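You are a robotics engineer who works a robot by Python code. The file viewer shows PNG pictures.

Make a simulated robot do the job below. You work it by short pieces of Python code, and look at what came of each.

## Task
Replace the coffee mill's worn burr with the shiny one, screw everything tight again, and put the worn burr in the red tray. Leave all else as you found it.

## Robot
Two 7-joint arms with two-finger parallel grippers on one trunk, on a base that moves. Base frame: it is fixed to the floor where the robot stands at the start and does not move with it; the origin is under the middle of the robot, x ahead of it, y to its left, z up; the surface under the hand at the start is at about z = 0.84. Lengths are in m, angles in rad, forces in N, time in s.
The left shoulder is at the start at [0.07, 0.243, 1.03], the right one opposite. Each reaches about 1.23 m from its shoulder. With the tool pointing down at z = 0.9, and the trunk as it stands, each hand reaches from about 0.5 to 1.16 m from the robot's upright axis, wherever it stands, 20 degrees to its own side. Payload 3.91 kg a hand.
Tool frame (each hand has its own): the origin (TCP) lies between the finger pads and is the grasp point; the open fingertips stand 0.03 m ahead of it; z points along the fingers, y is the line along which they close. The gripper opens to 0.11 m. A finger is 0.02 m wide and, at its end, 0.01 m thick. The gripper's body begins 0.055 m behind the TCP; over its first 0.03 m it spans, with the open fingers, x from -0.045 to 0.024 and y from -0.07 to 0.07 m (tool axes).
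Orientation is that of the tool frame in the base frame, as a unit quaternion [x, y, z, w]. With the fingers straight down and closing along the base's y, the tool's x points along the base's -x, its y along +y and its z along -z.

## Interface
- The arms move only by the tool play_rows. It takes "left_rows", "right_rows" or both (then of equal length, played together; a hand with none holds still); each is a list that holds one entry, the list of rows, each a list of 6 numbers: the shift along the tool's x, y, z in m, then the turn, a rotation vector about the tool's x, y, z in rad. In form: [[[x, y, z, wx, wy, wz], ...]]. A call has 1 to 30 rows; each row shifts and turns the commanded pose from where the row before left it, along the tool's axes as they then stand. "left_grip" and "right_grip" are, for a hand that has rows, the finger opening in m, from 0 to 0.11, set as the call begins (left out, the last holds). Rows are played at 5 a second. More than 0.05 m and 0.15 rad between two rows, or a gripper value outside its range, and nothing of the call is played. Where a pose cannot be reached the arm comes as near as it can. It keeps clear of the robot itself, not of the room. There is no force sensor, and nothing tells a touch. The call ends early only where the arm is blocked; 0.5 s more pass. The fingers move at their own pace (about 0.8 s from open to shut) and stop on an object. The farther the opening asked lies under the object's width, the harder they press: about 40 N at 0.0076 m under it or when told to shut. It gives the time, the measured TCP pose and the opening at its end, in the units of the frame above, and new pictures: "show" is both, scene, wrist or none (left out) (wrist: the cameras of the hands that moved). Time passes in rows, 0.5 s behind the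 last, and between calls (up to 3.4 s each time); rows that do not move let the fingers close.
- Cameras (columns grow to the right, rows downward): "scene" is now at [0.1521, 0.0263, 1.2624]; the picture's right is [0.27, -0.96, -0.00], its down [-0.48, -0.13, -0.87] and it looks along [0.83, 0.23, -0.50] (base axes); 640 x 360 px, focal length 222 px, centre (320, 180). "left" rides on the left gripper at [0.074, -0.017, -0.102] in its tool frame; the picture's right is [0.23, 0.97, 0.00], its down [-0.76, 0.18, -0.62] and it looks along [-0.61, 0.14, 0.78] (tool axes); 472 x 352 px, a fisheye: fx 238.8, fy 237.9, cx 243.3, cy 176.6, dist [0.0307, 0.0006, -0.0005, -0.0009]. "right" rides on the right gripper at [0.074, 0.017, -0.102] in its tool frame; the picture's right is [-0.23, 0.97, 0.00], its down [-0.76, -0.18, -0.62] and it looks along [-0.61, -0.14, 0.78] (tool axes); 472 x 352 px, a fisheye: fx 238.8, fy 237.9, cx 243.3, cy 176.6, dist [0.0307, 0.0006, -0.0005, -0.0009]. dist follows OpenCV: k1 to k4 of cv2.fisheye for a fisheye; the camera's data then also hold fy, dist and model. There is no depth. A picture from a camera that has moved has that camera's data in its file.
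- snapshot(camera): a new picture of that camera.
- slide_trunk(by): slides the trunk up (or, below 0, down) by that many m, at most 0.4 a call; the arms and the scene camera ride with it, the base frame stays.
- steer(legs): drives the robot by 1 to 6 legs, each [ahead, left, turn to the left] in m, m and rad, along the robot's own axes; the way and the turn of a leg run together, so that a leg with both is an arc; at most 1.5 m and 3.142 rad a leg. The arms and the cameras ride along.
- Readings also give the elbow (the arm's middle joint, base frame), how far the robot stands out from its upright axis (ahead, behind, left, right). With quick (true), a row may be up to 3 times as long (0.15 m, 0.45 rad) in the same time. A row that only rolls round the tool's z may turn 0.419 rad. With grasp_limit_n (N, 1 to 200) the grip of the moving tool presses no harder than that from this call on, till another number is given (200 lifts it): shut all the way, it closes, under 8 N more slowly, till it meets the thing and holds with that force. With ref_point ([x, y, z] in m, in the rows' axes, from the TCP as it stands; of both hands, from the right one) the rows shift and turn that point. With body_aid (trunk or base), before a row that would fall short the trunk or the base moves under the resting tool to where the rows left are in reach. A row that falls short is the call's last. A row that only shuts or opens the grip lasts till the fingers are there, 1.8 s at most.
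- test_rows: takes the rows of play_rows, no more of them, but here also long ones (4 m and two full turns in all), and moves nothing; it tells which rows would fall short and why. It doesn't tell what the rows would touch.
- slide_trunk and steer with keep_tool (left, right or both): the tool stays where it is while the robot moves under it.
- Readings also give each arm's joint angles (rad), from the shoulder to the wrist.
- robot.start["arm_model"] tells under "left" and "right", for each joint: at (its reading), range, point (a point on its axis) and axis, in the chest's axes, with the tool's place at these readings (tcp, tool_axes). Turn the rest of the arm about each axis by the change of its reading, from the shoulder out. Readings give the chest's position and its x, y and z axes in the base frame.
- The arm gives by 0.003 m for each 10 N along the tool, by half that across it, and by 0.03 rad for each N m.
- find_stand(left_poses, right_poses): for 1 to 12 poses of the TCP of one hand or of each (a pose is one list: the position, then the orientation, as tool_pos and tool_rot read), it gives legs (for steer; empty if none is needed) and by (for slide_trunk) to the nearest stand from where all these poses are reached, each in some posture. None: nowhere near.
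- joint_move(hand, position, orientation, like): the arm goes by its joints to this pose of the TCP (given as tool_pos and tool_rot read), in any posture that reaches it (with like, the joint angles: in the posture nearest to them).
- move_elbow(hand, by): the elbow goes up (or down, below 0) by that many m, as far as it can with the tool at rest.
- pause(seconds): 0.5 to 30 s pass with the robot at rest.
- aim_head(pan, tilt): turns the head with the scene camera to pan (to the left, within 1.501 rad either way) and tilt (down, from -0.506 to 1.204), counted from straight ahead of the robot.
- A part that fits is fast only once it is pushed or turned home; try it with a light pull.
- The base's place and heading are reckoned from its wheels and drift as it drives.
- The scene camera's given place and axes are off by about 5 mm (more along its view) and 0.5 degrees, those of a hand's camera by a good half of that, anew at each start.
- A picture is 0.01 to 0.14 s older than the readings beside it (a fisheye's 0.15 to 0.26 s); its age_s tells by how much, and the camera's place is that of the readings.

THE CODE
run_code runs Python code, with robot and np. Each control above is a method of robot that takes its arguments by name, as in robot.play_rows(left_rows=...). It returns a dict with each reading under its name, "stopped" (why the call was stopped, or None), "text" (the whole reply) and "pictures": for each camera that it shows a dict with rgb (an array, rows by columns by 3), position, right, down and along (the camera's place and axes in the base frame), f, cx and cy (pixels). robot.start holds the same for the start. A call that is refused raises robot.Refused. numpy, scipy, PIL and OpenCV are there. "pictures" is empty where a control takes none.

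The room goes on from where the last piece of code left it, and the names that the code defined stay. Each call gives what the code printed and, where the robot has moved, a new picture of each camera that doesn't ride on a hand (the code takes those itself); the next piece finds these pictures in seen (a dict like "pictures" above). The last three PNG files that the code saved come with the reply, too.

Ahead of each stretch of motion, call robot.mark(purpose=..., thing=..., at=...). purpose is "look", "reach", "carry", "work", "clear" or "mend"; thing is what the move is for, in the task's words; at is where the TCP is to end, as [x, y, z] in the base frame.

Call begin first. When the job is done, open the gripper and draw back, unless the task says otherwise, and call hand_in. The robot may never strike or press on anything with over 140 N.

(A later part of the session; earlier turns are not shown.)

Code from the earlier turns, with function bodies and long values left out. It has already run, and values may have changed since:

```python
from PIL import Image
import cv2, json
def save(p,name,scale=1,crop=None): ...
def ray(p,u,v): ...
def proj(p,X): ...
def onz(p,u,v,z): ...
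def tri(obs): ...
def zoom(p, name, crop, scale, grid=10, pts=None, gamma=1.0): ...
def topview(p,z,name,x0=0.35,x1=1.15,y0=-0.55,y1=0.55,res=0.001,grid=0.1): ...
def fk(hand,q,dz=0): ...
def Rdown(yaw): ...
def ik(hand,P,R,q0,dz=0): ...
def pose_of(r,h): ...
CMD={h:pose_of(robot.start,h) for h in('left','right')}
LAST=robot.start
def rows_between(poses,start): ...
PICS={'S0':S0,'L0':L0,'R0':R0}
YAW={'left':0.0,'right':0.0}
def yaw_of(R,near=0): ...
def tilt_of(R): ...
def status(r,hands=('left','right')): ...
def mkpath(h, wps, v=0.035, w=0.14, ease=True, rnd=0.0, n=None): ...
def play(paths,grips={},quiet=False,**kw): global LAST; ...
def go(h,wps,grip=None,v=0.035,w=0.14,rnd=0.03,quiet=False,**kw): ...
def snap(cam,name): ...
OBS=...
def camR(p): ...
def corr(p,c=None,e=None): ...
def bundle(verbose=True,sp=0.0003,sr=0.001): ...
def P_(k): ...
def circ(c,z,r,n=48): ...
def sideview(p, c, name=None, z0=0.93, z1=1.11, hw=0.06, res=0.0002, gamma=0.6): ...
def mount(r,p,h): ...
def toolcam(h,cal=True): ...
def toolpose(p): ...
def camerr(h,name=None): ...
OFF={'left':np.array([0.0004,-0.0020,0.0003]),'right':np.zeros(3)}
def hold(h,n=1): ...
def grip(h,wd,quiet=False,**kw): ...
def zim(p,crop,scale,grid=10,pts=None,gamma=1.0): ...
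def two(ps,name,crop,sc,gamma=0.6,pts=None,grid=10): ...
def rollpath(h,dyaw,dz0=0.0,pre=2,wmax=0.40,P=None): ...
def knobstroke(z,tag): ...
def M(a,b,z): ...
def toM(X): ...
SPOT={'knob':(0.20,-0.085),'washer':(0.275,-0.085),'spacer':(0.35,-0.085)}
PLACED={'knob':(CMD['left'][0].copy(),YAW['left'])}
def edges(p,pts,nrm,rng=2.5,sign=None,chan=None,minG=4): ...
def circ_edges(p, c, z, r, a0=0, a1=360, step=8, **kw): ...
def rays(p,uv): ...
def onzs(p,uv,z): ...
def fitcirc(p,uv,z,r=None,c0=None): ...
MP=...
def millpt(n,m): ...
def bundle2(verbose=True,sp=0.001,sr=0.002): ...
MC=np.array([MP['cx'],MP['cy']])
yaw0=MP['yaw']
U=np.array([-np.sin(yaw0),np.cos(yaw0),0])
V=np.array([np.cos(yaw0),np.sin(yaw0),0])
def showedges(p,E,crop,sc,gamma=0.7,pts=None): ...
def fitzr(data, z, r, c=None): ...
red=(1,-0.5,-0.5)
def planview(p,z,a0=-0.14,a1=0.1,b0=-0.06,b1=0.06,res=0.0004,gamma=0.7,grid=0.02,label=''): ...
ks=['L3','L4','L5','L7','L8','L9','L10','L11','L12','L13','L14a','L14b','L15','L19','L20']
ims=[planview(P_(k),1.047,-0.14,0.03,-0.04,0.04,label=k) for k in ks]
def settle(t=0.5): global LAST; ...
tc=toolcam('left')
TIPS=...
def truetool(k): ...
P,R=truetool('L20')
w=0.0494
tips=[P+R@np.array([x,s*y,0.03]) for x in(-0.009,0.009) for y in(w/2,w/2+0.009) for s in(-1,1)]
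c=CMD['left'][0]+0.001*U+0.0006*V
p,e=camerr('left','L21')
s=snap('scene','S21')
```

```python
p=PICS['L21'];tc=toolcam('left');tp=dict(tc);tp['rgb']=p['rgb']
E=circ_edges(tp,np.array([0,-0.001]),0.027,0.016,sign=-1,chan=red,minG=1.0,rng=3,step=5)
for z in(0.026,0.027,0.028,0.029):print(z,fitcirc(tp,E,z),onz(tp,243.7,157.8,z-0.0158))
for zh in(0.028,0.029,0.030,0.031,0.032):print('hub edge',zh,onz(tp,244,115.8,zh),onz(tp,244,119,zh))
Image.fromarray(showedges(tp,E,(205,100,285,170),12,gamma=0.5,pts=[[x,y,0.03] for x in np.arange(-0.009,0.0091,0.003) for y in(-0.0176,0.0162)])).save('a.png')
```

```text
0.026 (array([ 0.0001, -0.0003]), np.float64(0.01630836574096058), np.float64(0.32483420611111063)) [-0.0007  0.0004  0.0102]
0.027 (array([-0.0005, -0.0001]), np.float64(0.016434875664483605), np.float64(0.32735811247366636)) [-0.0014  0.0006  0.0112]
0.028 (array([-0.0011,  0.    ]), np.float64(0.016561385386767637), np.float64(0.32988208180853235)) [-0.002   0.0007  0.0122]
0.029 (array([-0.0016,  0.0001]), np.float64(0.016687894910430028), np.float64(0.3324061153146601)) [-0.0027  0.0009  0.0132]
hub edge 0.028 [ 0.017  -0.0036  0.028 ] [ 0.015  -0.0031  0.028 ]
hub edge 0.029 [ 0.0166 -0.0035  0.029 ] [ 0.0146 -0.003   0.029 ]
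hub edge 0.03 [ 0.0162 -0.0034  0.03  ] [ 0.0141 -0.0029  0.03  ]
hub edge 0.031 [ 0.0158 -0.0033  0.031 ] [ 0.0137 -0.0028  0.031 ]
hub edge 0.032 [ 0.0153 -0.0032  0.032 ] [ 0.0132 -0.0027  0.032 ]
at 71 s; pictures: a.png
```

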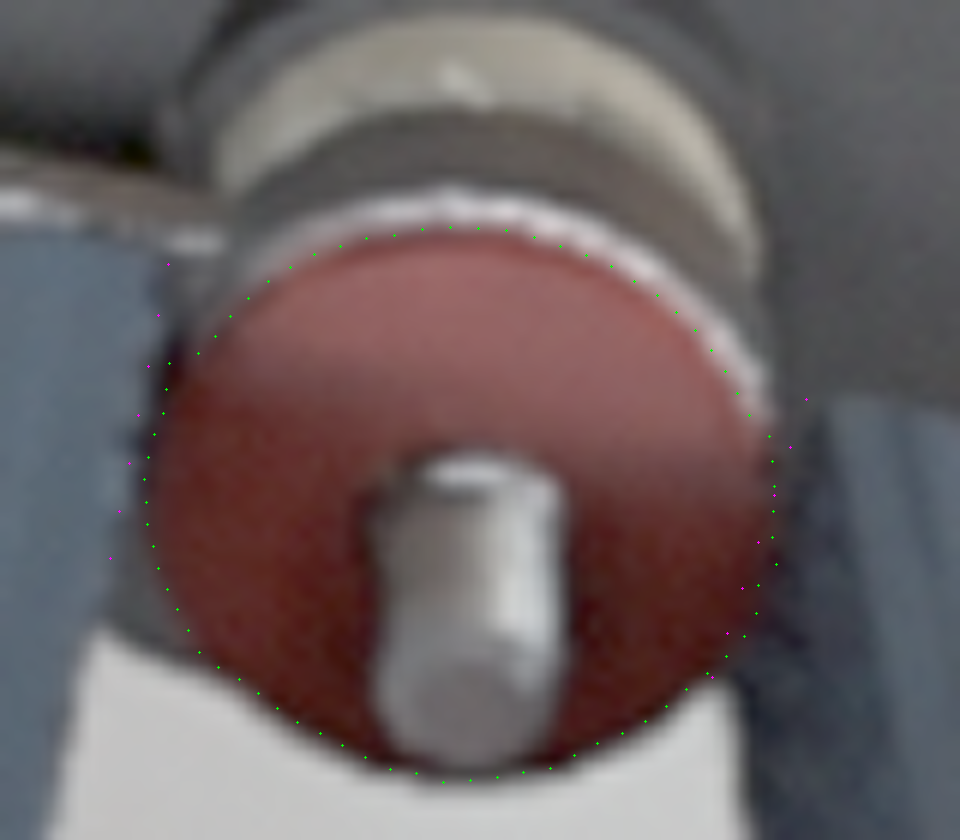

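```python
robot.mark(purpose='mend',thing='red washer: the fingertips caught the crank hub, pinch higher',at=[0.713,0.068,1.091])
c=CMD['left'][0]+[0,0,0.0016]
r=play({'left':hold('left',2)+[(c,CMD['left'][1],YAW['left'])]*2},{'left':0.039})
r=grip('left',0.0)
settle();status(LAST,['left'])
p,e=camerr('left','L22');two([PICS['L21'],p],'a.png',(200,85,290,175),8,gamma=0.6)
```

```text
t=72.4 left P=[0.7155 0.0674 1.0913] dP(mm)=[ 1.8 -3.3  2.7] yaw=-0.389 dR(mrad)=[ 4. -3. -5.] w=0.0390 j=[ 2.23  0.56 -1.93  1.8   2.1  -1.48  0.73]
t=73.6 left P=[0.7151 0.0701 1.0912] dP(mm)=[ 1.4 -0.6  2.6] yaw=-0.392 dR(mrad)=[ 6.  1. -9.] w=0.0303 j=[ 2.23  0.56 -1.92  1.8   2.1  -1.49  0.72]
t=74.1 left P=[0.7151 0.07   1.0912] dP(mm)=[ 1.4 -0.7  2.6] yaw=-0.392 dR(mrad)=[ 9.  2. -9.] w=0.0303 j=[ 2.23  0.56 -1.93  1.8   2.1  -1.49  0.72]
 cam-TCP [0.7125 0.0698 1.0908] minus cmd(mm) [-1.2 -0.9  2.2] rot(mrad) [ 4.7  3.3 -5.9]
at 74 s; pictures: scene, a.png
```

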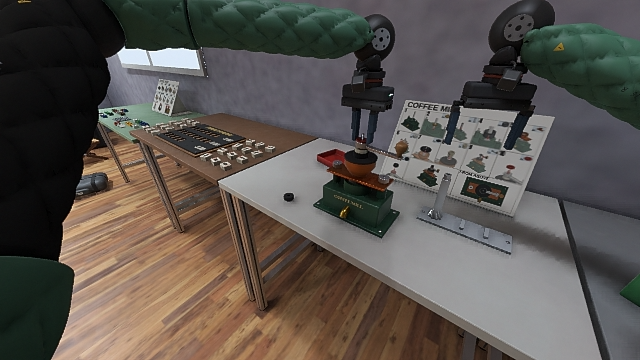

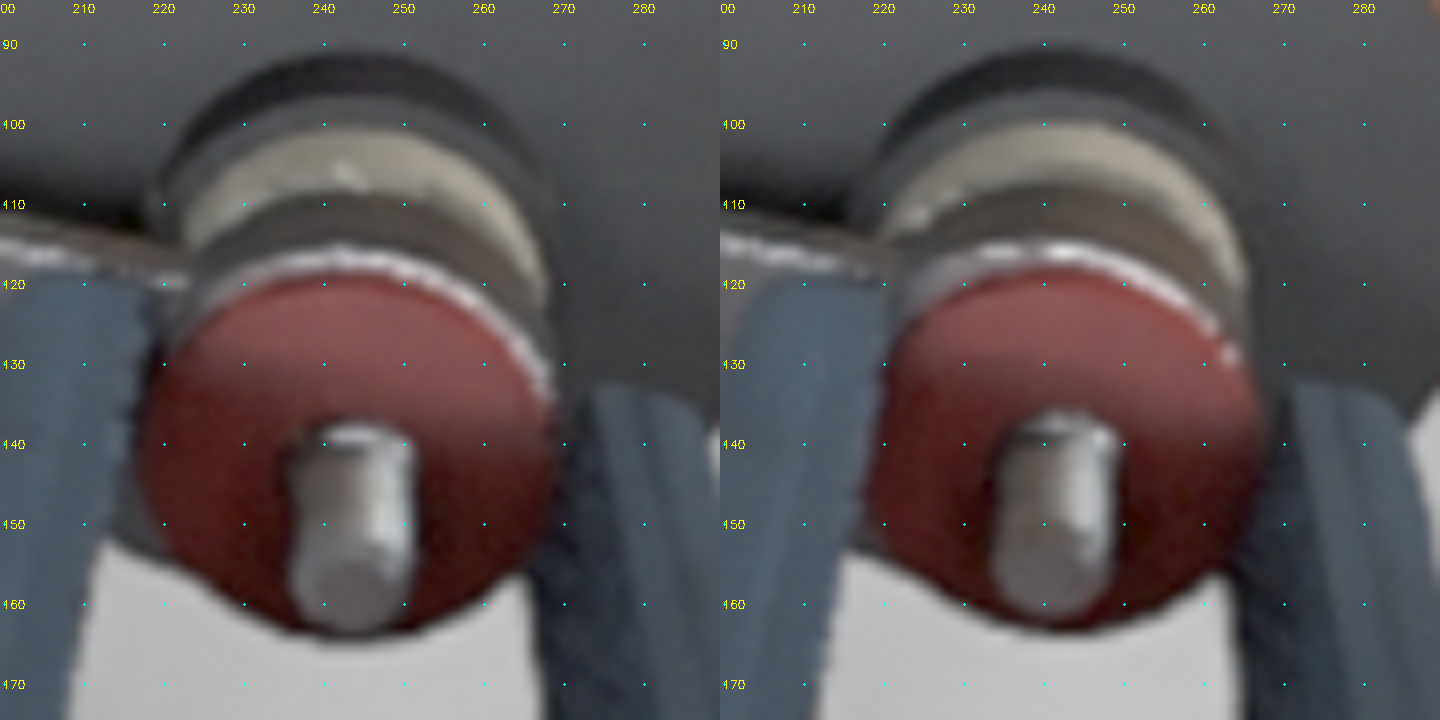

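```python
ims=[]
for k in('L21','L22'):
    tp=dict(tc);tp['rgb']=PICS[k]['rgb']
    E=np.r_[circ_edges(tp,np.array([0,-0.001]),0.027,0.016,-55,55,sign=-1,chan=red,minG=1.0,rng=3.5,step=4),circ_edges(tp,np.array([0,-0.001]),0.027,0.016,130,240,sign=-1,chan=red,minG=1.0,rng=3.5,step=4)]
    print(k,fitcirc(tp,E,0.027 if k=='L21' else 0.0286,0.0163))
    ims.append(planview(dict(tp,position=np.r_[MC,1.09]+Rdown(yaw0)@tp['position'],right=Rdown(yaw0)@tp['right'],down=Rdown(yaw0)@tp['down'],along=Rdown(yaw0)@tp['along']),1.09-(0.027 if k=='L21' else 0.0286),-0.03,0.03,-0.03,0.03,res=0.00008,gamma=0.45,grid=0.005))
Image.fromarray(np.hstack(ims)).save('a.png')
s=snap('scene','S22');two([PICS['S21'],s],'b.png',(345,122,380,155),20,gamma=0.6)
print(onz(tc,241.3,156.3,0.0128),onz(tc,243.7,157.8,0.0112))
```

```text
L21 (array([-0.0004, -0.0001]), 0.0163, np.float64(0.332988259719841))
L22 (array([-0.001 , -0.0008]), 0.0163, np.float64(0.29852247006432936))
[-0.0017 -0.0008  0.0128] [-0.0014  0.0006  0.0112]
at 74 s; pictures: a.png, b.png
```

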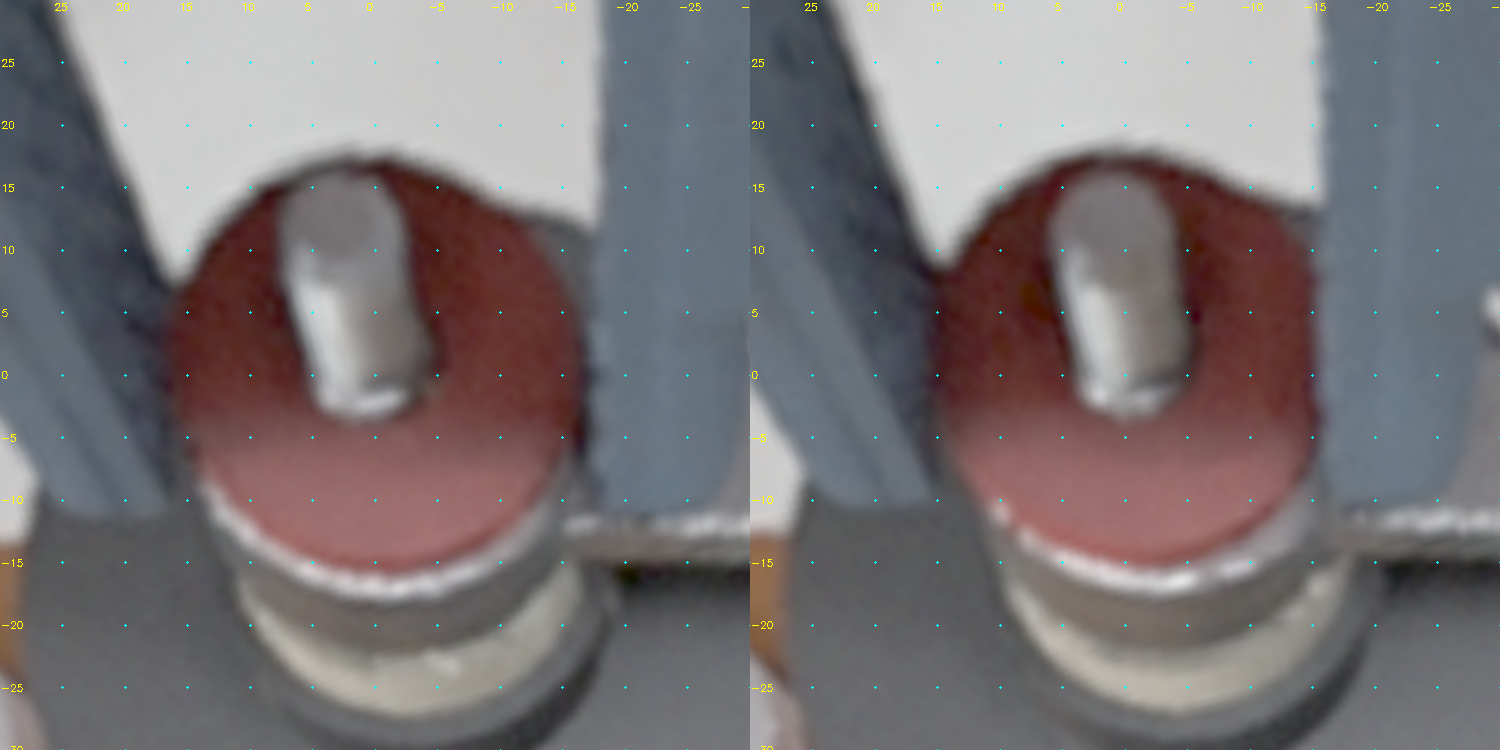

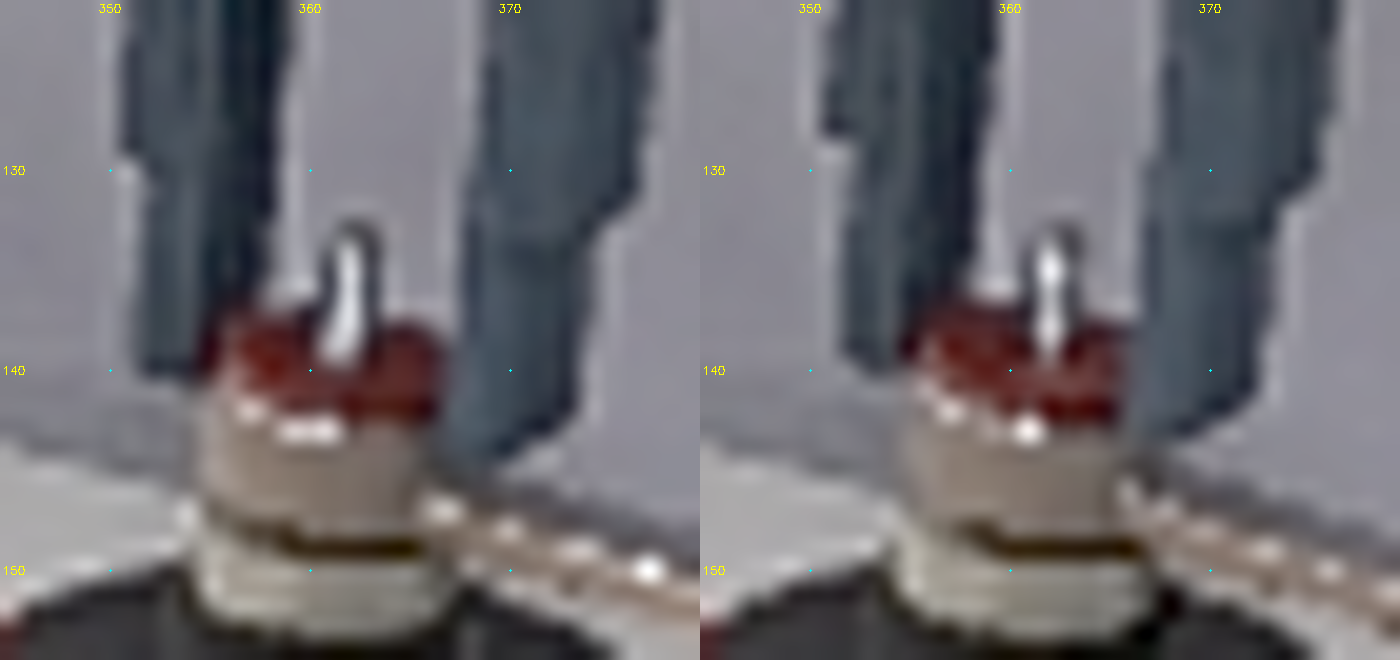

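```python
T=M(*SPOT['washer'],0.869)
robot.mark(purpose='carry',thing='red washer: lay it on the table',at=T.tolist())
r=go('left',[(CMD['left'][0]+[0,0,0.03],YAW['left'])],v=0.007)
settle();status(LAST,['left'])
p,e=camerr('left','L23');two([PICS['L22'],p],'a.png',(200,75,290,175),8,gamma=0.6)
s=snap('scene','S23');zoom(s,'b.png',(340,110,388,155),18,gamma=0.7)
```

```text
t=75.8 left P=[0.7135 0.0679 1.1198] dP(mm)=[-0.2 -2.8  1.2] yaw=-0.392 dR(mrad)=[ 6.  1. -9.] w=0.0300 j=[ 2.26  0.56 -1.91  1.78  2.13 -1.52  0.71]
t=76.3 left P=[0.7135 0.0678 1.1197] dP(mm)=[-0.2 -2.9  1.1] yaw=-0.392 dR(mrad)=[ 6.  1. -9.] w=0.0300 j=[ 2.26  0.56 -1.91  1.78  2.13 -1.52  0.71]
 cam-TCP [0.7128 0.0681 1.119 ] minus cmd(mm) [-0.9 -2.6  0.4] rot(mrad) [ 3.8  2.1 -6.3]
at 76 s; pictures: scene, a.png, b.png
```

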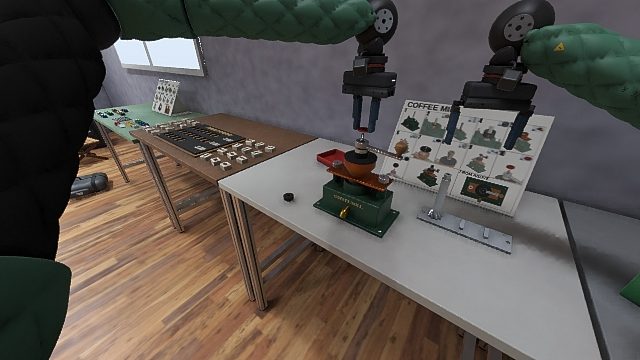

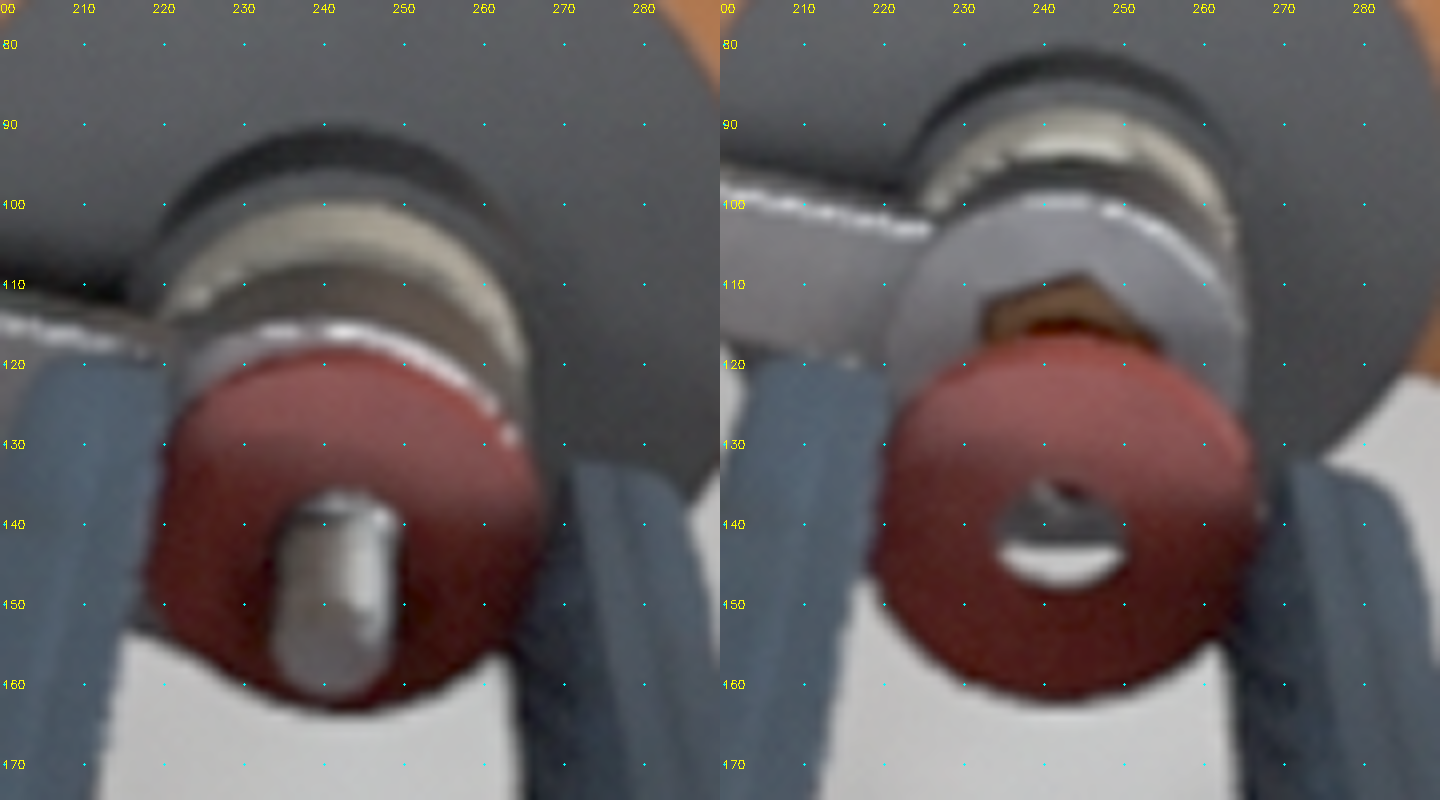

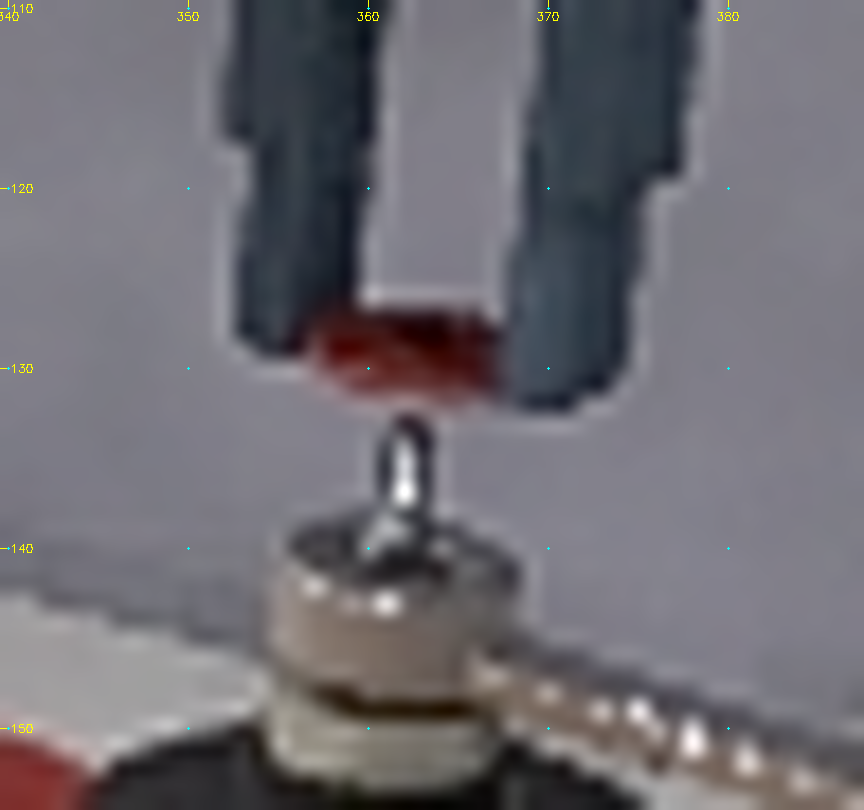

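```python
o=OFF['left'];T=M(*SPOT['washer'],0.869)
pl=mkpath('left',[(M(0.18,-0.055,1.125)-o,yaw0),(T+[0,0,0.08]-o,yaw0),(T+[0,0,0.012]-o,yaw0)],v=0.035,rnd=0.1)
pr=mkpath('right',[(M(-0.19,-0.03,1.165),-0.2),(M(-0.09,-0.02,1.16),yaw0)],v=0.02,rnd=0.05)
print(len(pl),len(pr));pr=hold('right',len(pl)-len(pr))+pr
r=play({'left':pl,'right':pr},{'right':0.06})
settle()
p,e=camerr('left','L24');two([PICS['L23'],p],'a.png',(200,95,290,175),8,gamma=0.6)
p,e=camerr('right','R24');zoom(p,'b.png',(150,10,440,180),5,gamma=0.7)
```

```text
14 14
t=80.2 left P=[0.7396 0.3552 0.8814] dP(mm)=[ 2.6 -1.7  2.2] yaw=-0.392 dR(mrad)=[ 4.  1. -9.] w=0.0300 j=[ 2.08  1.   -2.12  1.89  1.78 -1.38  0.41]
t=80.2 right P=[ 0.6607 -0.0093  1.1618] dP(mm)=[-0.2 -1.4  1.8] yaw=-0.384 dR(mrad)=[ 0.  0. -0.] w=0.0604 j=[ 2.03  0.52 -1.5   1.8  -1.12  1.75 -1.42]
 cam-TCP [0.738  0.3555 0.8815] minus cmd(mm) [ 1.  -1.4  2.3] rot(mrad) [ 2.2  2.1 -5.4]
 cam-TCP [ 0.6621 -0.0084  1.162 ] minus cmd(mm) [ 1.1 -0.5  2. ] rot(mrad) [-0.3  1.1 -1.4]
at 81 s; pictures: scene, a.png, b.png
```

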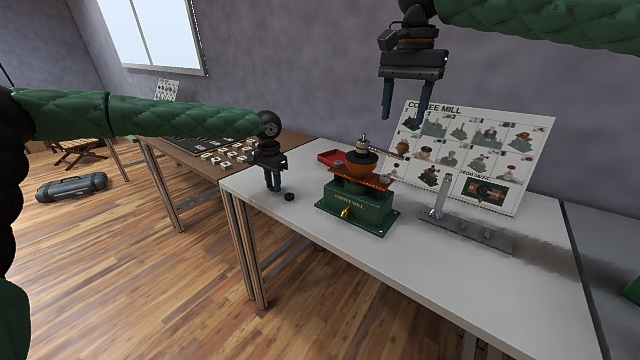

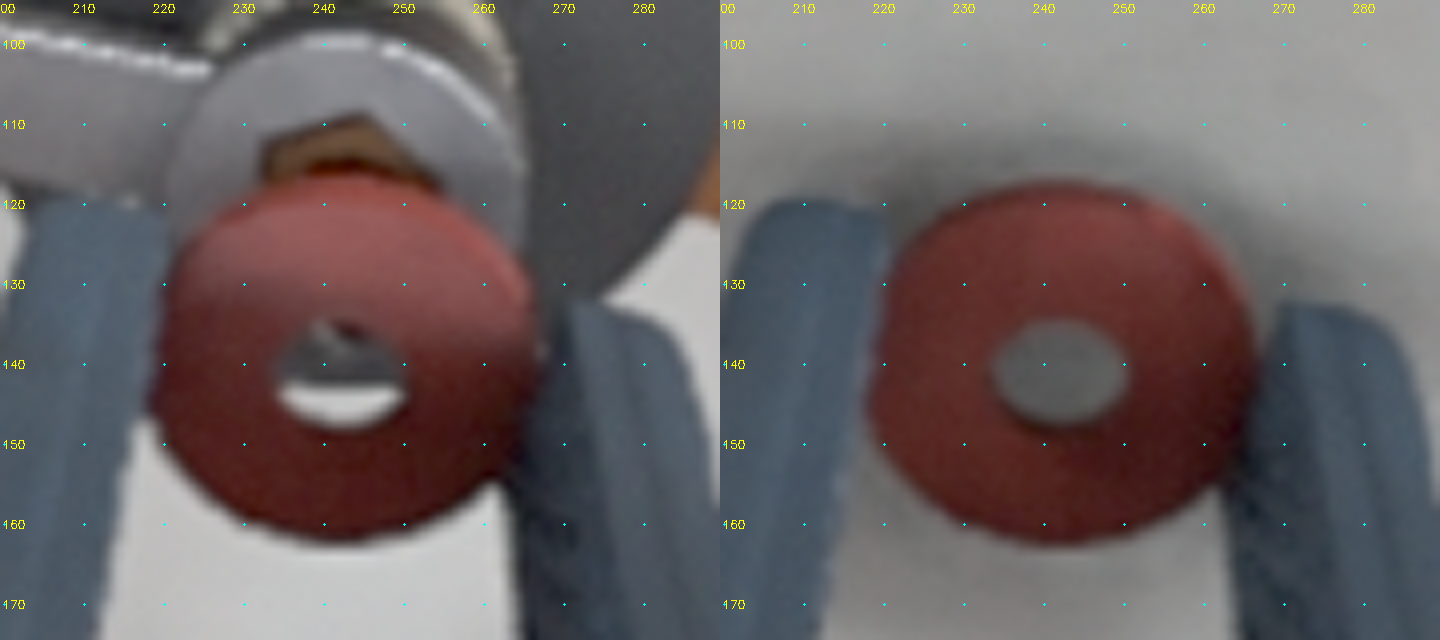

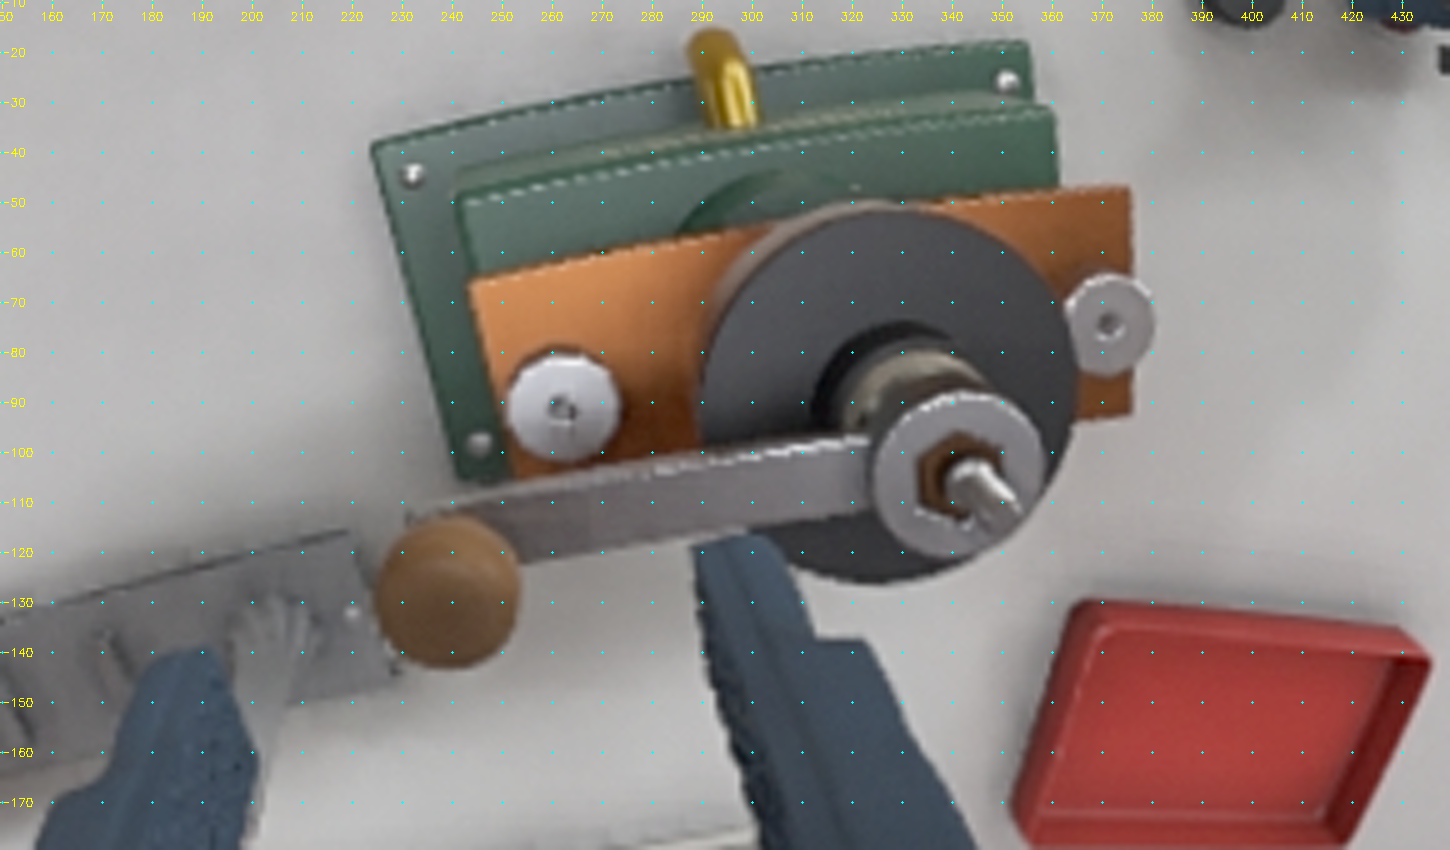

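```python
OFF['right']=np.array([0.0005,-0.001,0.002]);oR=OFF['right']
c=CMD['left'][0].copy();c[2]=0.8658
pl=mkpath('left',[(c,yaw0)],v=0.005)
pr=mkpath('right',[(M(0,0,1.15)-oR,yaw0),(M(0,0,1.112)-oR,yaw0)],v=0.025,rnd=0.03)
r=play({'left':pl,'right':pr},{'right':0.054})
settle();pa,e=camerr('left','L25')
r=grip('left',0.05);settle()
PLACED['washer']=(CMD['left'][0].copy(),YAW['left'])
pb,e=camerr('left','L26');two([pa,pb],'a.png',(195,95,295,175),7,gamma=0.6)
p,e=camerr('right','R26');zoom(p,'b.png',(150,10,340,180),7,gamma=0.7)
s=snap('scene','S26');zoom(s,'c.png',(380,95,560,220),7,grid=0)
```

```text
t=83.1 left P=[0.7395 0.3551 0.8708] dP(mm)=[ 2.5 -1.8  5. ] yaw=-0.390 dR(mrad)=[ 2.  2. -7.] w=0.0300 j=[ 2.06  1.   -2.12  1.89  1.77 -1.36  0.41]
t=83.1 right P=[0.7115 0.0679 1.1109] dP(mm)=[-1.2 -1.2  0.9] yaw=-0.384 dR(mrad)=[-2.  0. -0.] w=0.0544 j=[ 1.97  0.37 -1.54  1.67 -1.19  1.7  -1.43]
 cam-TCP [0.7371 0.3556 0.8701] minus cmd(mm) [ 0.2 -1.3  4.3] rot(mrad) [-0.7  2.  -6.4]
t=84.8 left P=[0.7399 0.3547 0.8708] dP(mm)=[ 2.9 -2.2  5. ] yaw=-0.390 dR(mrad)=[ 2.  2. -7.] w=0.0499 j=[ 2.06  1.   -2.12  1.89  1.77 -1.36  0.41]
 cam-TCP [0.7376 0.3551 0.87  ] minus cmd(mm) [ 0.6 -1.8  4.2] rot(mrad) [-1.8  1.4 -6.2]
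 cam-TCP [0.7111 0.0687 1.1106] minus cmd(mm) [-1.6 -0.4  0.6] rot(mrad) [-2.2  1.1 -1.2]
at 85 s; pictures: scene, a.png, b.png, c.png
```

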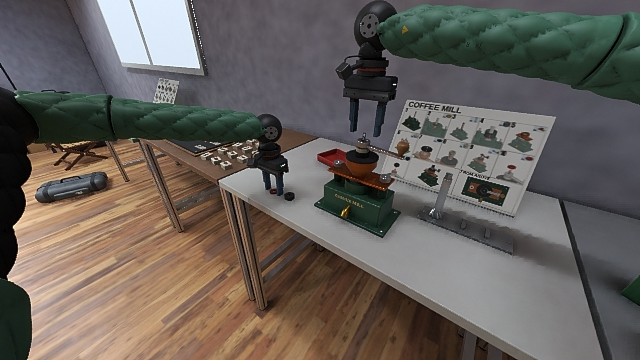

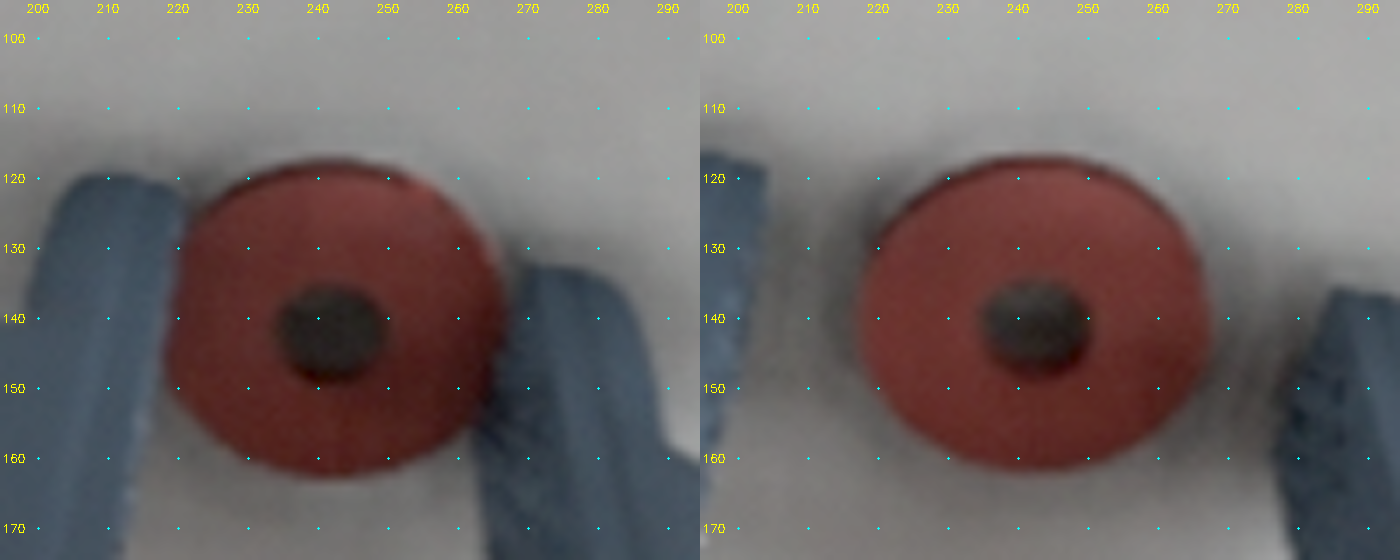

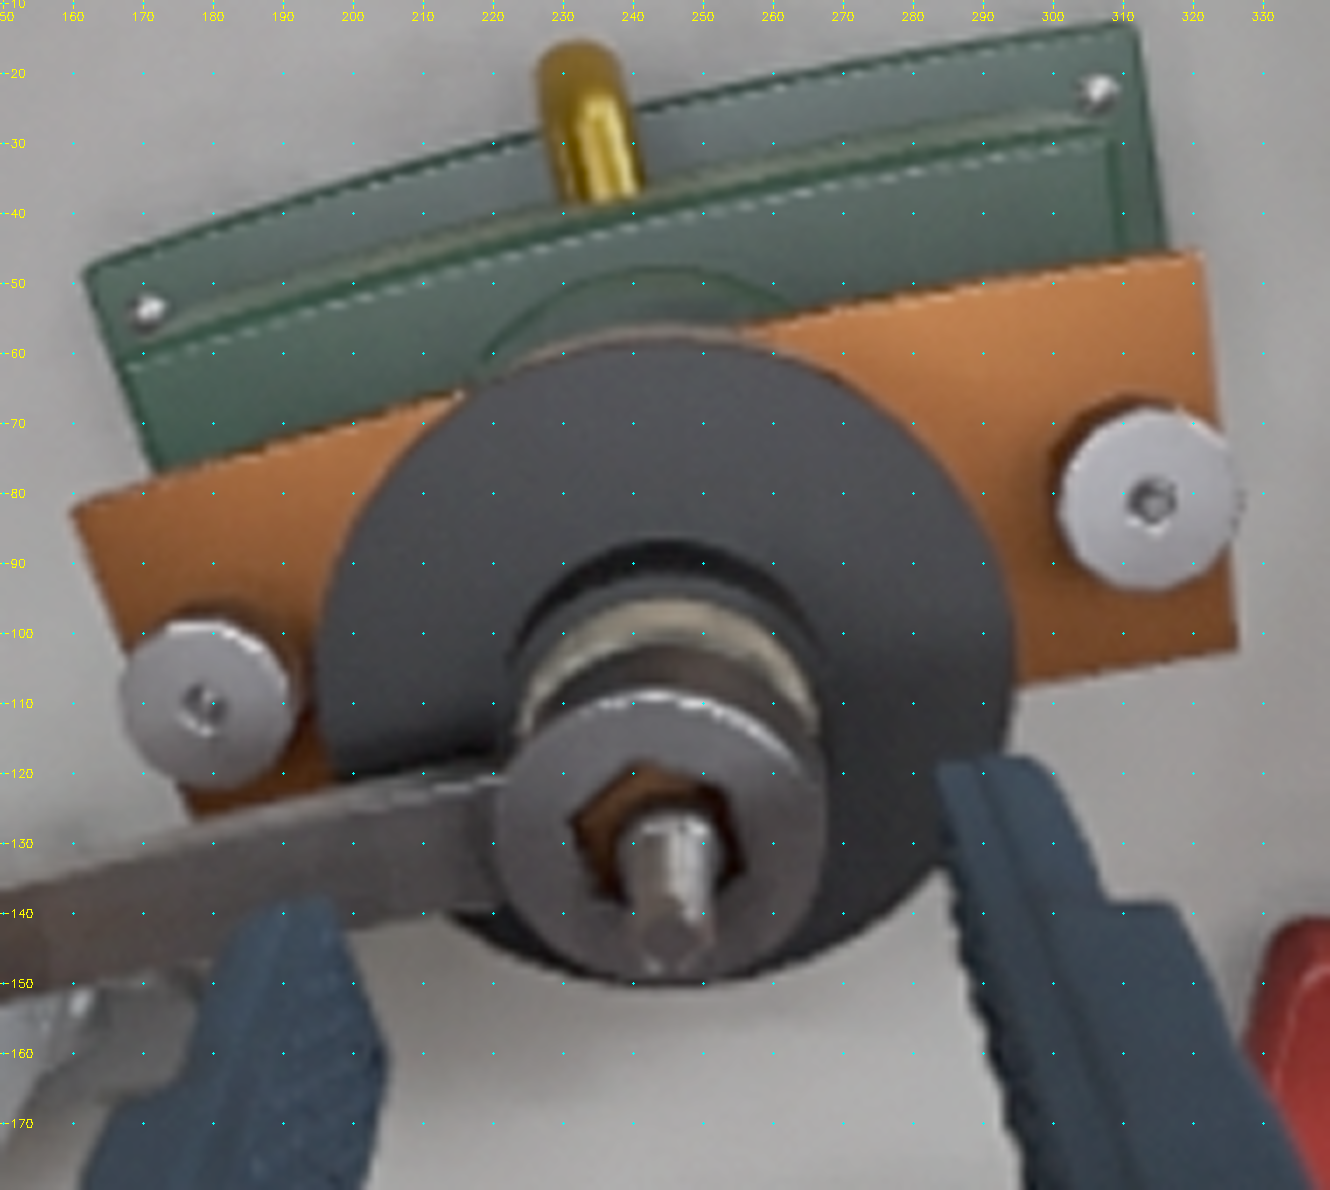

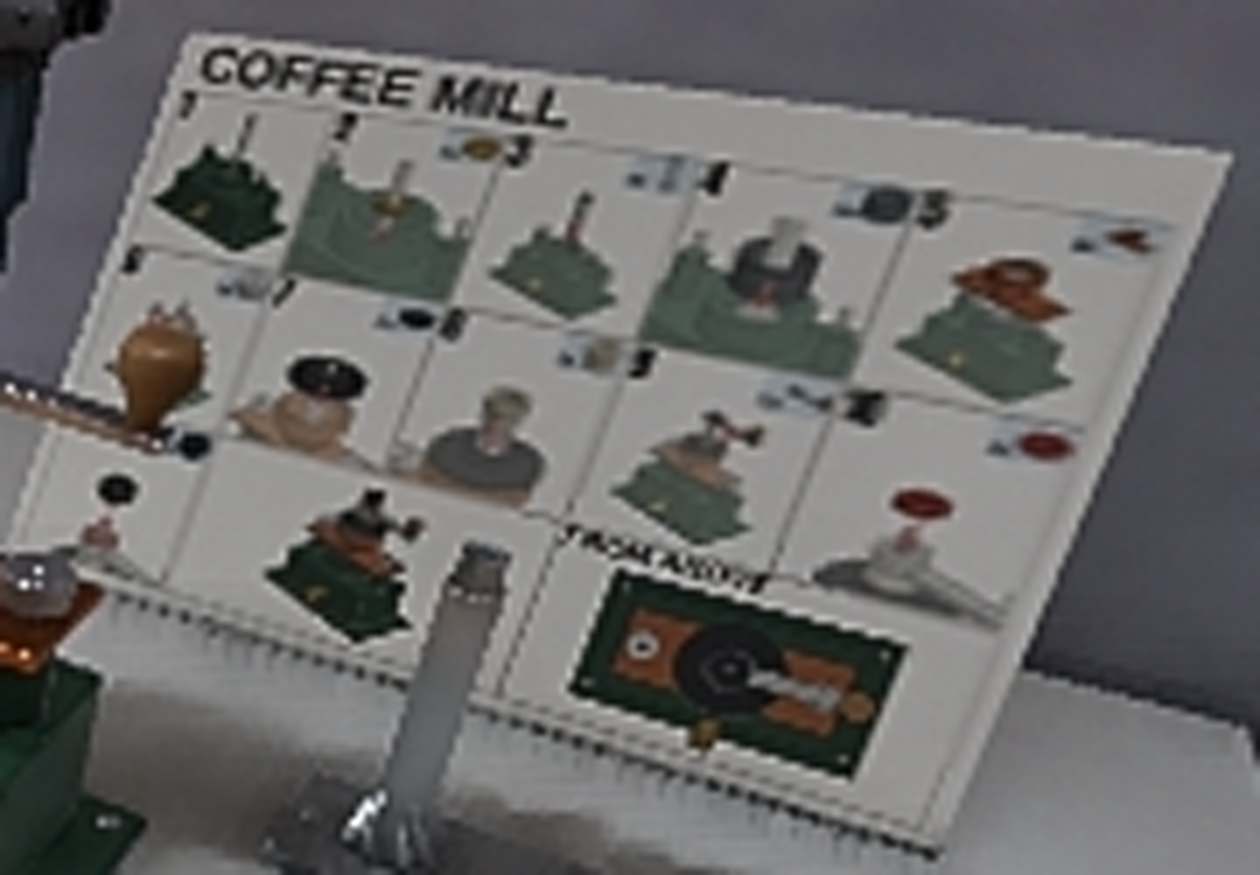

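```python
OBS['nutL'].update({'R24':(371.3,74.3),'R26':(314.3,81)});OBS['nutR'].update({'R24':(262.2,91.4),'R26':(178.7,110.6)})
OBS['pFL'].update({'R24':(375.8,47),'R26':(321.3,45.7)});OBS['pFR'].update({'R24':(243.7,66),'R26':(159.7,82.3)})
OBS['pBL'].update({'R24':(376,92.3),'R26':(326.7,102.6)})
OBS['sFL'].update({'R24':(351.2,25.8),'R26':(306.3,22.6)});OBS['sFR'].update({'R24':(232.2,44.5),'R26':(170.7,54)})
OBS['sBR'].update({'R24':(245.4,98.6)});OBS['spin'].update({'R26':(245.5,142.7),'R24':(349,111)});OBS['stL']['R24']=(220,132.2)
del OBS['pFR']['L1']
bundle2()
MC=np.array([MP['cx'],MP['cy']])
tr=toolcam('right')
for z in(0.028,0.03,0.032):print(z,[onz(tr,*uv,z) for uv in((283.7,118.7),(196.5,138),(205,160),(327,111.8))])
P,R=truetool('R26');print(toM(P),P-CMD['right'][0],R[:,2],yaw_of(R))
Image.fromarray(np.hstack([planview(P_(k),1.0595,-0.03,0.03,-0.03,0.03,res=0.00008,gamma=0.5,grid=0.005) for k in('R24','R26')])).save('a.png')
```

```text
left [ 0.8 -0.2 -0.2  4.3  0.2 -4.2] +- [0.6 1.2 1.5 1.8 2.1 2.4]
right [-0.9 -0.5 -1.8  4.2 -2.3 -2.2] +- [1.  1.4 1.6 2.4 2.5 2.6]
scene [ 0.3  1.5  6.6 -0.7  3.2 -2.9] +- [2.8 3.4 3.  5.3 4.7 3.5]
cx 0.7132 0.48; cy 0.0681 0.5; yaw -0.385 2.93; A 0.0723 0.34; zn 0.9784 2.11; pa 0.0886 0.39; pb 0.0328 0.18; zp 0.9608 2.14; sa 0.1036 0.48; sb 0.0502 0.29; zs 0.8449 2.54; zk 1.0816 1.95; zt 1.0777 1.94; 
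knob [0.7132 0.0681 1.0816] {'S0': 0.1, 'L0': 0.2, 'L1': 0.5, 'L2': 0.5, 'L3': 0.2, 'L4': 0.4}
nutL [0.7404 0.1351 0.9784] {'S0': 0.5, 'L0': 0.2, 'L1': 0.1, 'L2': 0.1, 'L3': 0.9, 'L4': 0.1, 'L19': 0.6, 'L20': 0.7, 'S20': 0.3, 'R24': 0.2, 'R26': 0.5}
nutR [0.686  0.0011 0.9784] {'S0': 0.1, 'L0': 0.5, 'R0': 0.6, 'L3': 0.7, 'L4': 0.2, 'L19': 0.4, 'L20': 0.3, 'S20': 0.3, 'R24': 0.4, 'R26': 0.3}
pFR [ 0.6495 -0.0017  0.9608] {'S0': 0.4, 'L0': 0.4, 'R0': 0.7, 'L19': 0.5, 'L20': 0.1, 'R24': 0.4, 'R26': 0.1}
pFL [0.7161 0.1625 0.9608] {'S0': 0.6, 'L0': 0.4, 'L1': 0.5, 'L2': 0.2, 'L4': 0.0, 'L19': 0.2, 'L20': 0.3, 'R24': 0.5, 'R26': 0.1}
pBR [ 0.7103 -0.0263  0.9608] {'S0': 0.2, 'R0': 0.7, 'L2': 0.3, 'L3': 0.8, 'L4': 0.4}
pBL [0.7769 0.1379 0.9608] {'L0': 0.5, 'L1': 0.2, 'L2': 0.4, 'L3': 1.1, 'L4': 1.0, 'L19': 0.7, 'L20': 0.2, 'R24': 0.3, 'R26': 0.4}
sFL [0.7056 0.183  0.8449] {'S0': 0.5, 'L0': 0.5, 'L1': 0.4, 'L2': 0.2, 'L19': 0.7, 'L20': 0.6, 'R24': 0.6, 'R26': 0.2}
sFR [ 0.6277 -0.0091  0.8449] {'S0': 0.4, 'L0': 0.2, 'L19': 0.5, 'L20': 0.5, 'R24': 0.2, 'R26': 0.2}
sBR [ 0.7208 -0.0468  0.8449] {'S0': 0.5, 'R0': 0.6, 'L3': 1.0, 'L4': 0.5, 'R24': 0.9}
sBL [0.7987 0.1453 0.8449] {'L0': 0.1, 'L1': 0.1, 'L2': 0.7, 'L3': 0.6, 'L4': 1.2, 'L19': 0.5}
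nb [ 0.7404 -0.1599  0.9813] {'S0': 0.3, 'R0': 0.2, 'L2': 0.3, 'L19': 0.3}
stL [ 0.7519 -0.1308  0.8434] {'S0': 0.1, 'R0': 0.3, 'L2': 0.2, 'R24': 0.5}
stR [ 0.6757 -0.3223  0.8436] {'S0': 0.2, 'R0': 0.3, 'L2': 0.7, 'L19': 0.2}
spin [0.7132 0.0681 1.0777] {'L19': 0.5, 'L20': 0.4, 'S20': 0.2, 'R26': 0.2, 'R24': 1.0}
{'L0': [0.3, 0.2, -0.4, -0.4, -0.8, 0.4], 'L1': [0.2, -0.8, 1.0, -0.2, 0.5, 0.6], 'L19': [-0.0, 0.6, -0.7, -2.2, -1.4, 1.2], 'L2': [0.0, -0.4, -0.1, 2.0, -1.9, -0.9], 'L20': [-0.6, 0.3, -0.1, -2.0, -1.6, 1.5], 'L3': [0.1, -0.9, 0.7, 1.5, 4.4, -4.5], 'L4': [0.1, 1.1, -0.4, 1.9, 2.2, -0.3], 'R0': [-0.1, 0.1, -0.9, 0.2, -0.6, -0.2], 'R24': [-0.4, -0.1, 0.2, 0.7, -0.5, -0.7], 'R26': [0.3, -0.1, 0.4, -0.3, 0.8, 0.6], 'S0': [0.1, 0.1, 0.1, -0.2, 0.3, -0.3], 'S20': [-0.1, -0.0, 0.1, 0.1, -0.2, 0.1]}
0.028 [array([0.0121, 0.0268, 0.028 ]), array([ 0.0114, -0.0288,  0.028 ]), array([-0.0061, -0.0288,  0.028 ]), array([0.0117, 0.054 , 0.028 ])]
0.03 [array([0.0112, 0.027 , 0.03  ]), array([ 0.0104, -0.0295,  0.03  ]), array([-0.0073, -0.0295,  0.03  ]), array([0.0108, 0.0546, 0.03  ])]
0.032 [array([0.0102, 0.0271, 0.032 ]), array([ 0.0094, -0.0301,  0.032 ]), array([-0.0086, -0.0302,  0.032 ]), array([0.0098, 0.0551, 0.032 ])]
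[ 0.0001 -0.0019  1.1103] [-0.0012 -0.0002  0.0003] [-0.0003 -0.0016 -1.    ] -0.3851207311006005
at 85 s; pictures: a.png
```

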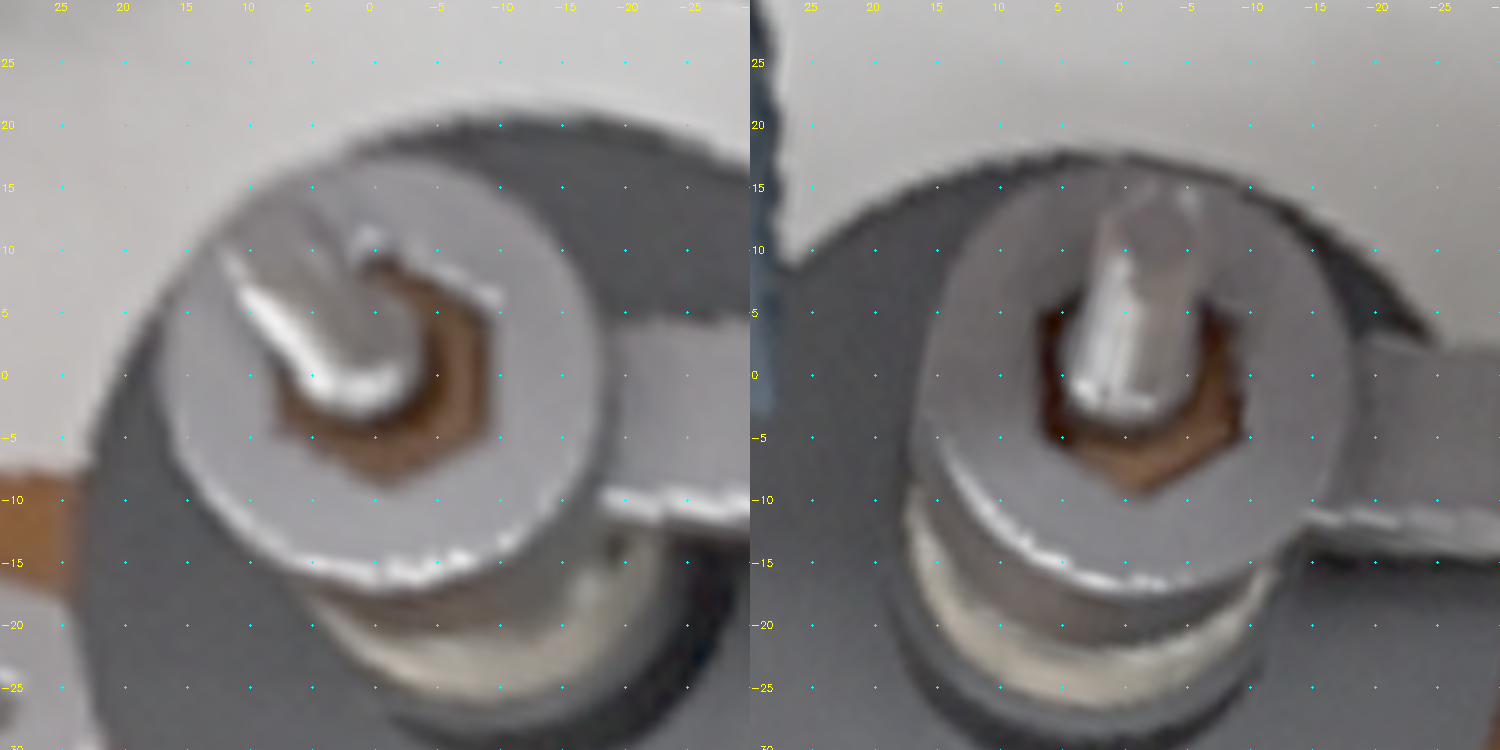

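```python
robot.mark(purpose='reach',thing='crank (by its hub)',at=[0.7135,0.0675,1.082])
c=CMD['right'][0]+0.0005*U+0.0029*V;c[2]=1.0817
pr=mkpath('right',[(c,yaw0)],v=0.008)
pl=mkpath('left',[(CMD['left'][0]+[0,0,0.12],yaw0)],v=0.03)
r=play({'left':pl,'right':pr})
r=grip('right',0.0);settle();status(LAST,['right'])
p,e=camerr('right','R27');zoom(p,'a.png',(170,75,310,185),8,gamma=0.6)
s=snap('scene','S27');zoom(s,'b.png',(340,118,410,165),15,gamma=0.7)
CRANK0=(CMD['right'][0].copy(),YAW['right'])
```

```text
t=87.0 left P=[0.7382 0.3547 0.9878] dP(mm)=[ 1.2 -2.2  2. ] yaw=-0.390 dR(mrad)=[ 2.  2. -7.] w=0.0502 j=[ 2.19  0.99 -2.08  1.86  1.89 -1.51  0.38]
t=87.0 right P=[0.7153 0.0675 1.0826] dP(mm)=[-0.3 -0.9  0.9] yaw=-0.384 dR(mrad)=[-2.  0. -0.] w=0.0544 j=[ 1.94  0.38 -1.57  1.69 -1.22  1.67 -1.43]
t=87.7 right P=[0.7147 0.0676 1.0817] dP(mm)=[-0.9 -0.8  0. ] yaw=-0.382 dR(mrad)=[-1. -6.  2.] w=0.0342 j=[ 1.94  0.38 -1.56  1.69 -1.22  1.66 -1.43]
t=88.2 right P=[0.7146 0.0676 1.0817] dP(mm)=[-1.  -0.8  0. ] yaw=-0.382 dR(mrad)=[ 1. -6.  2.] w=0.0342 j=[ 1.94  0.38 -1.56  1.7  -1.22  1.66 -1.43]
 cam-TCP [0.7134 0.0682 1.084 ] minus cmd(mm) [-2.2 -0.2  2.3] rot(mrad) [-1.7 -5.1  0.8]
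at 88 s; pictures: scene, a.png, b.png
```

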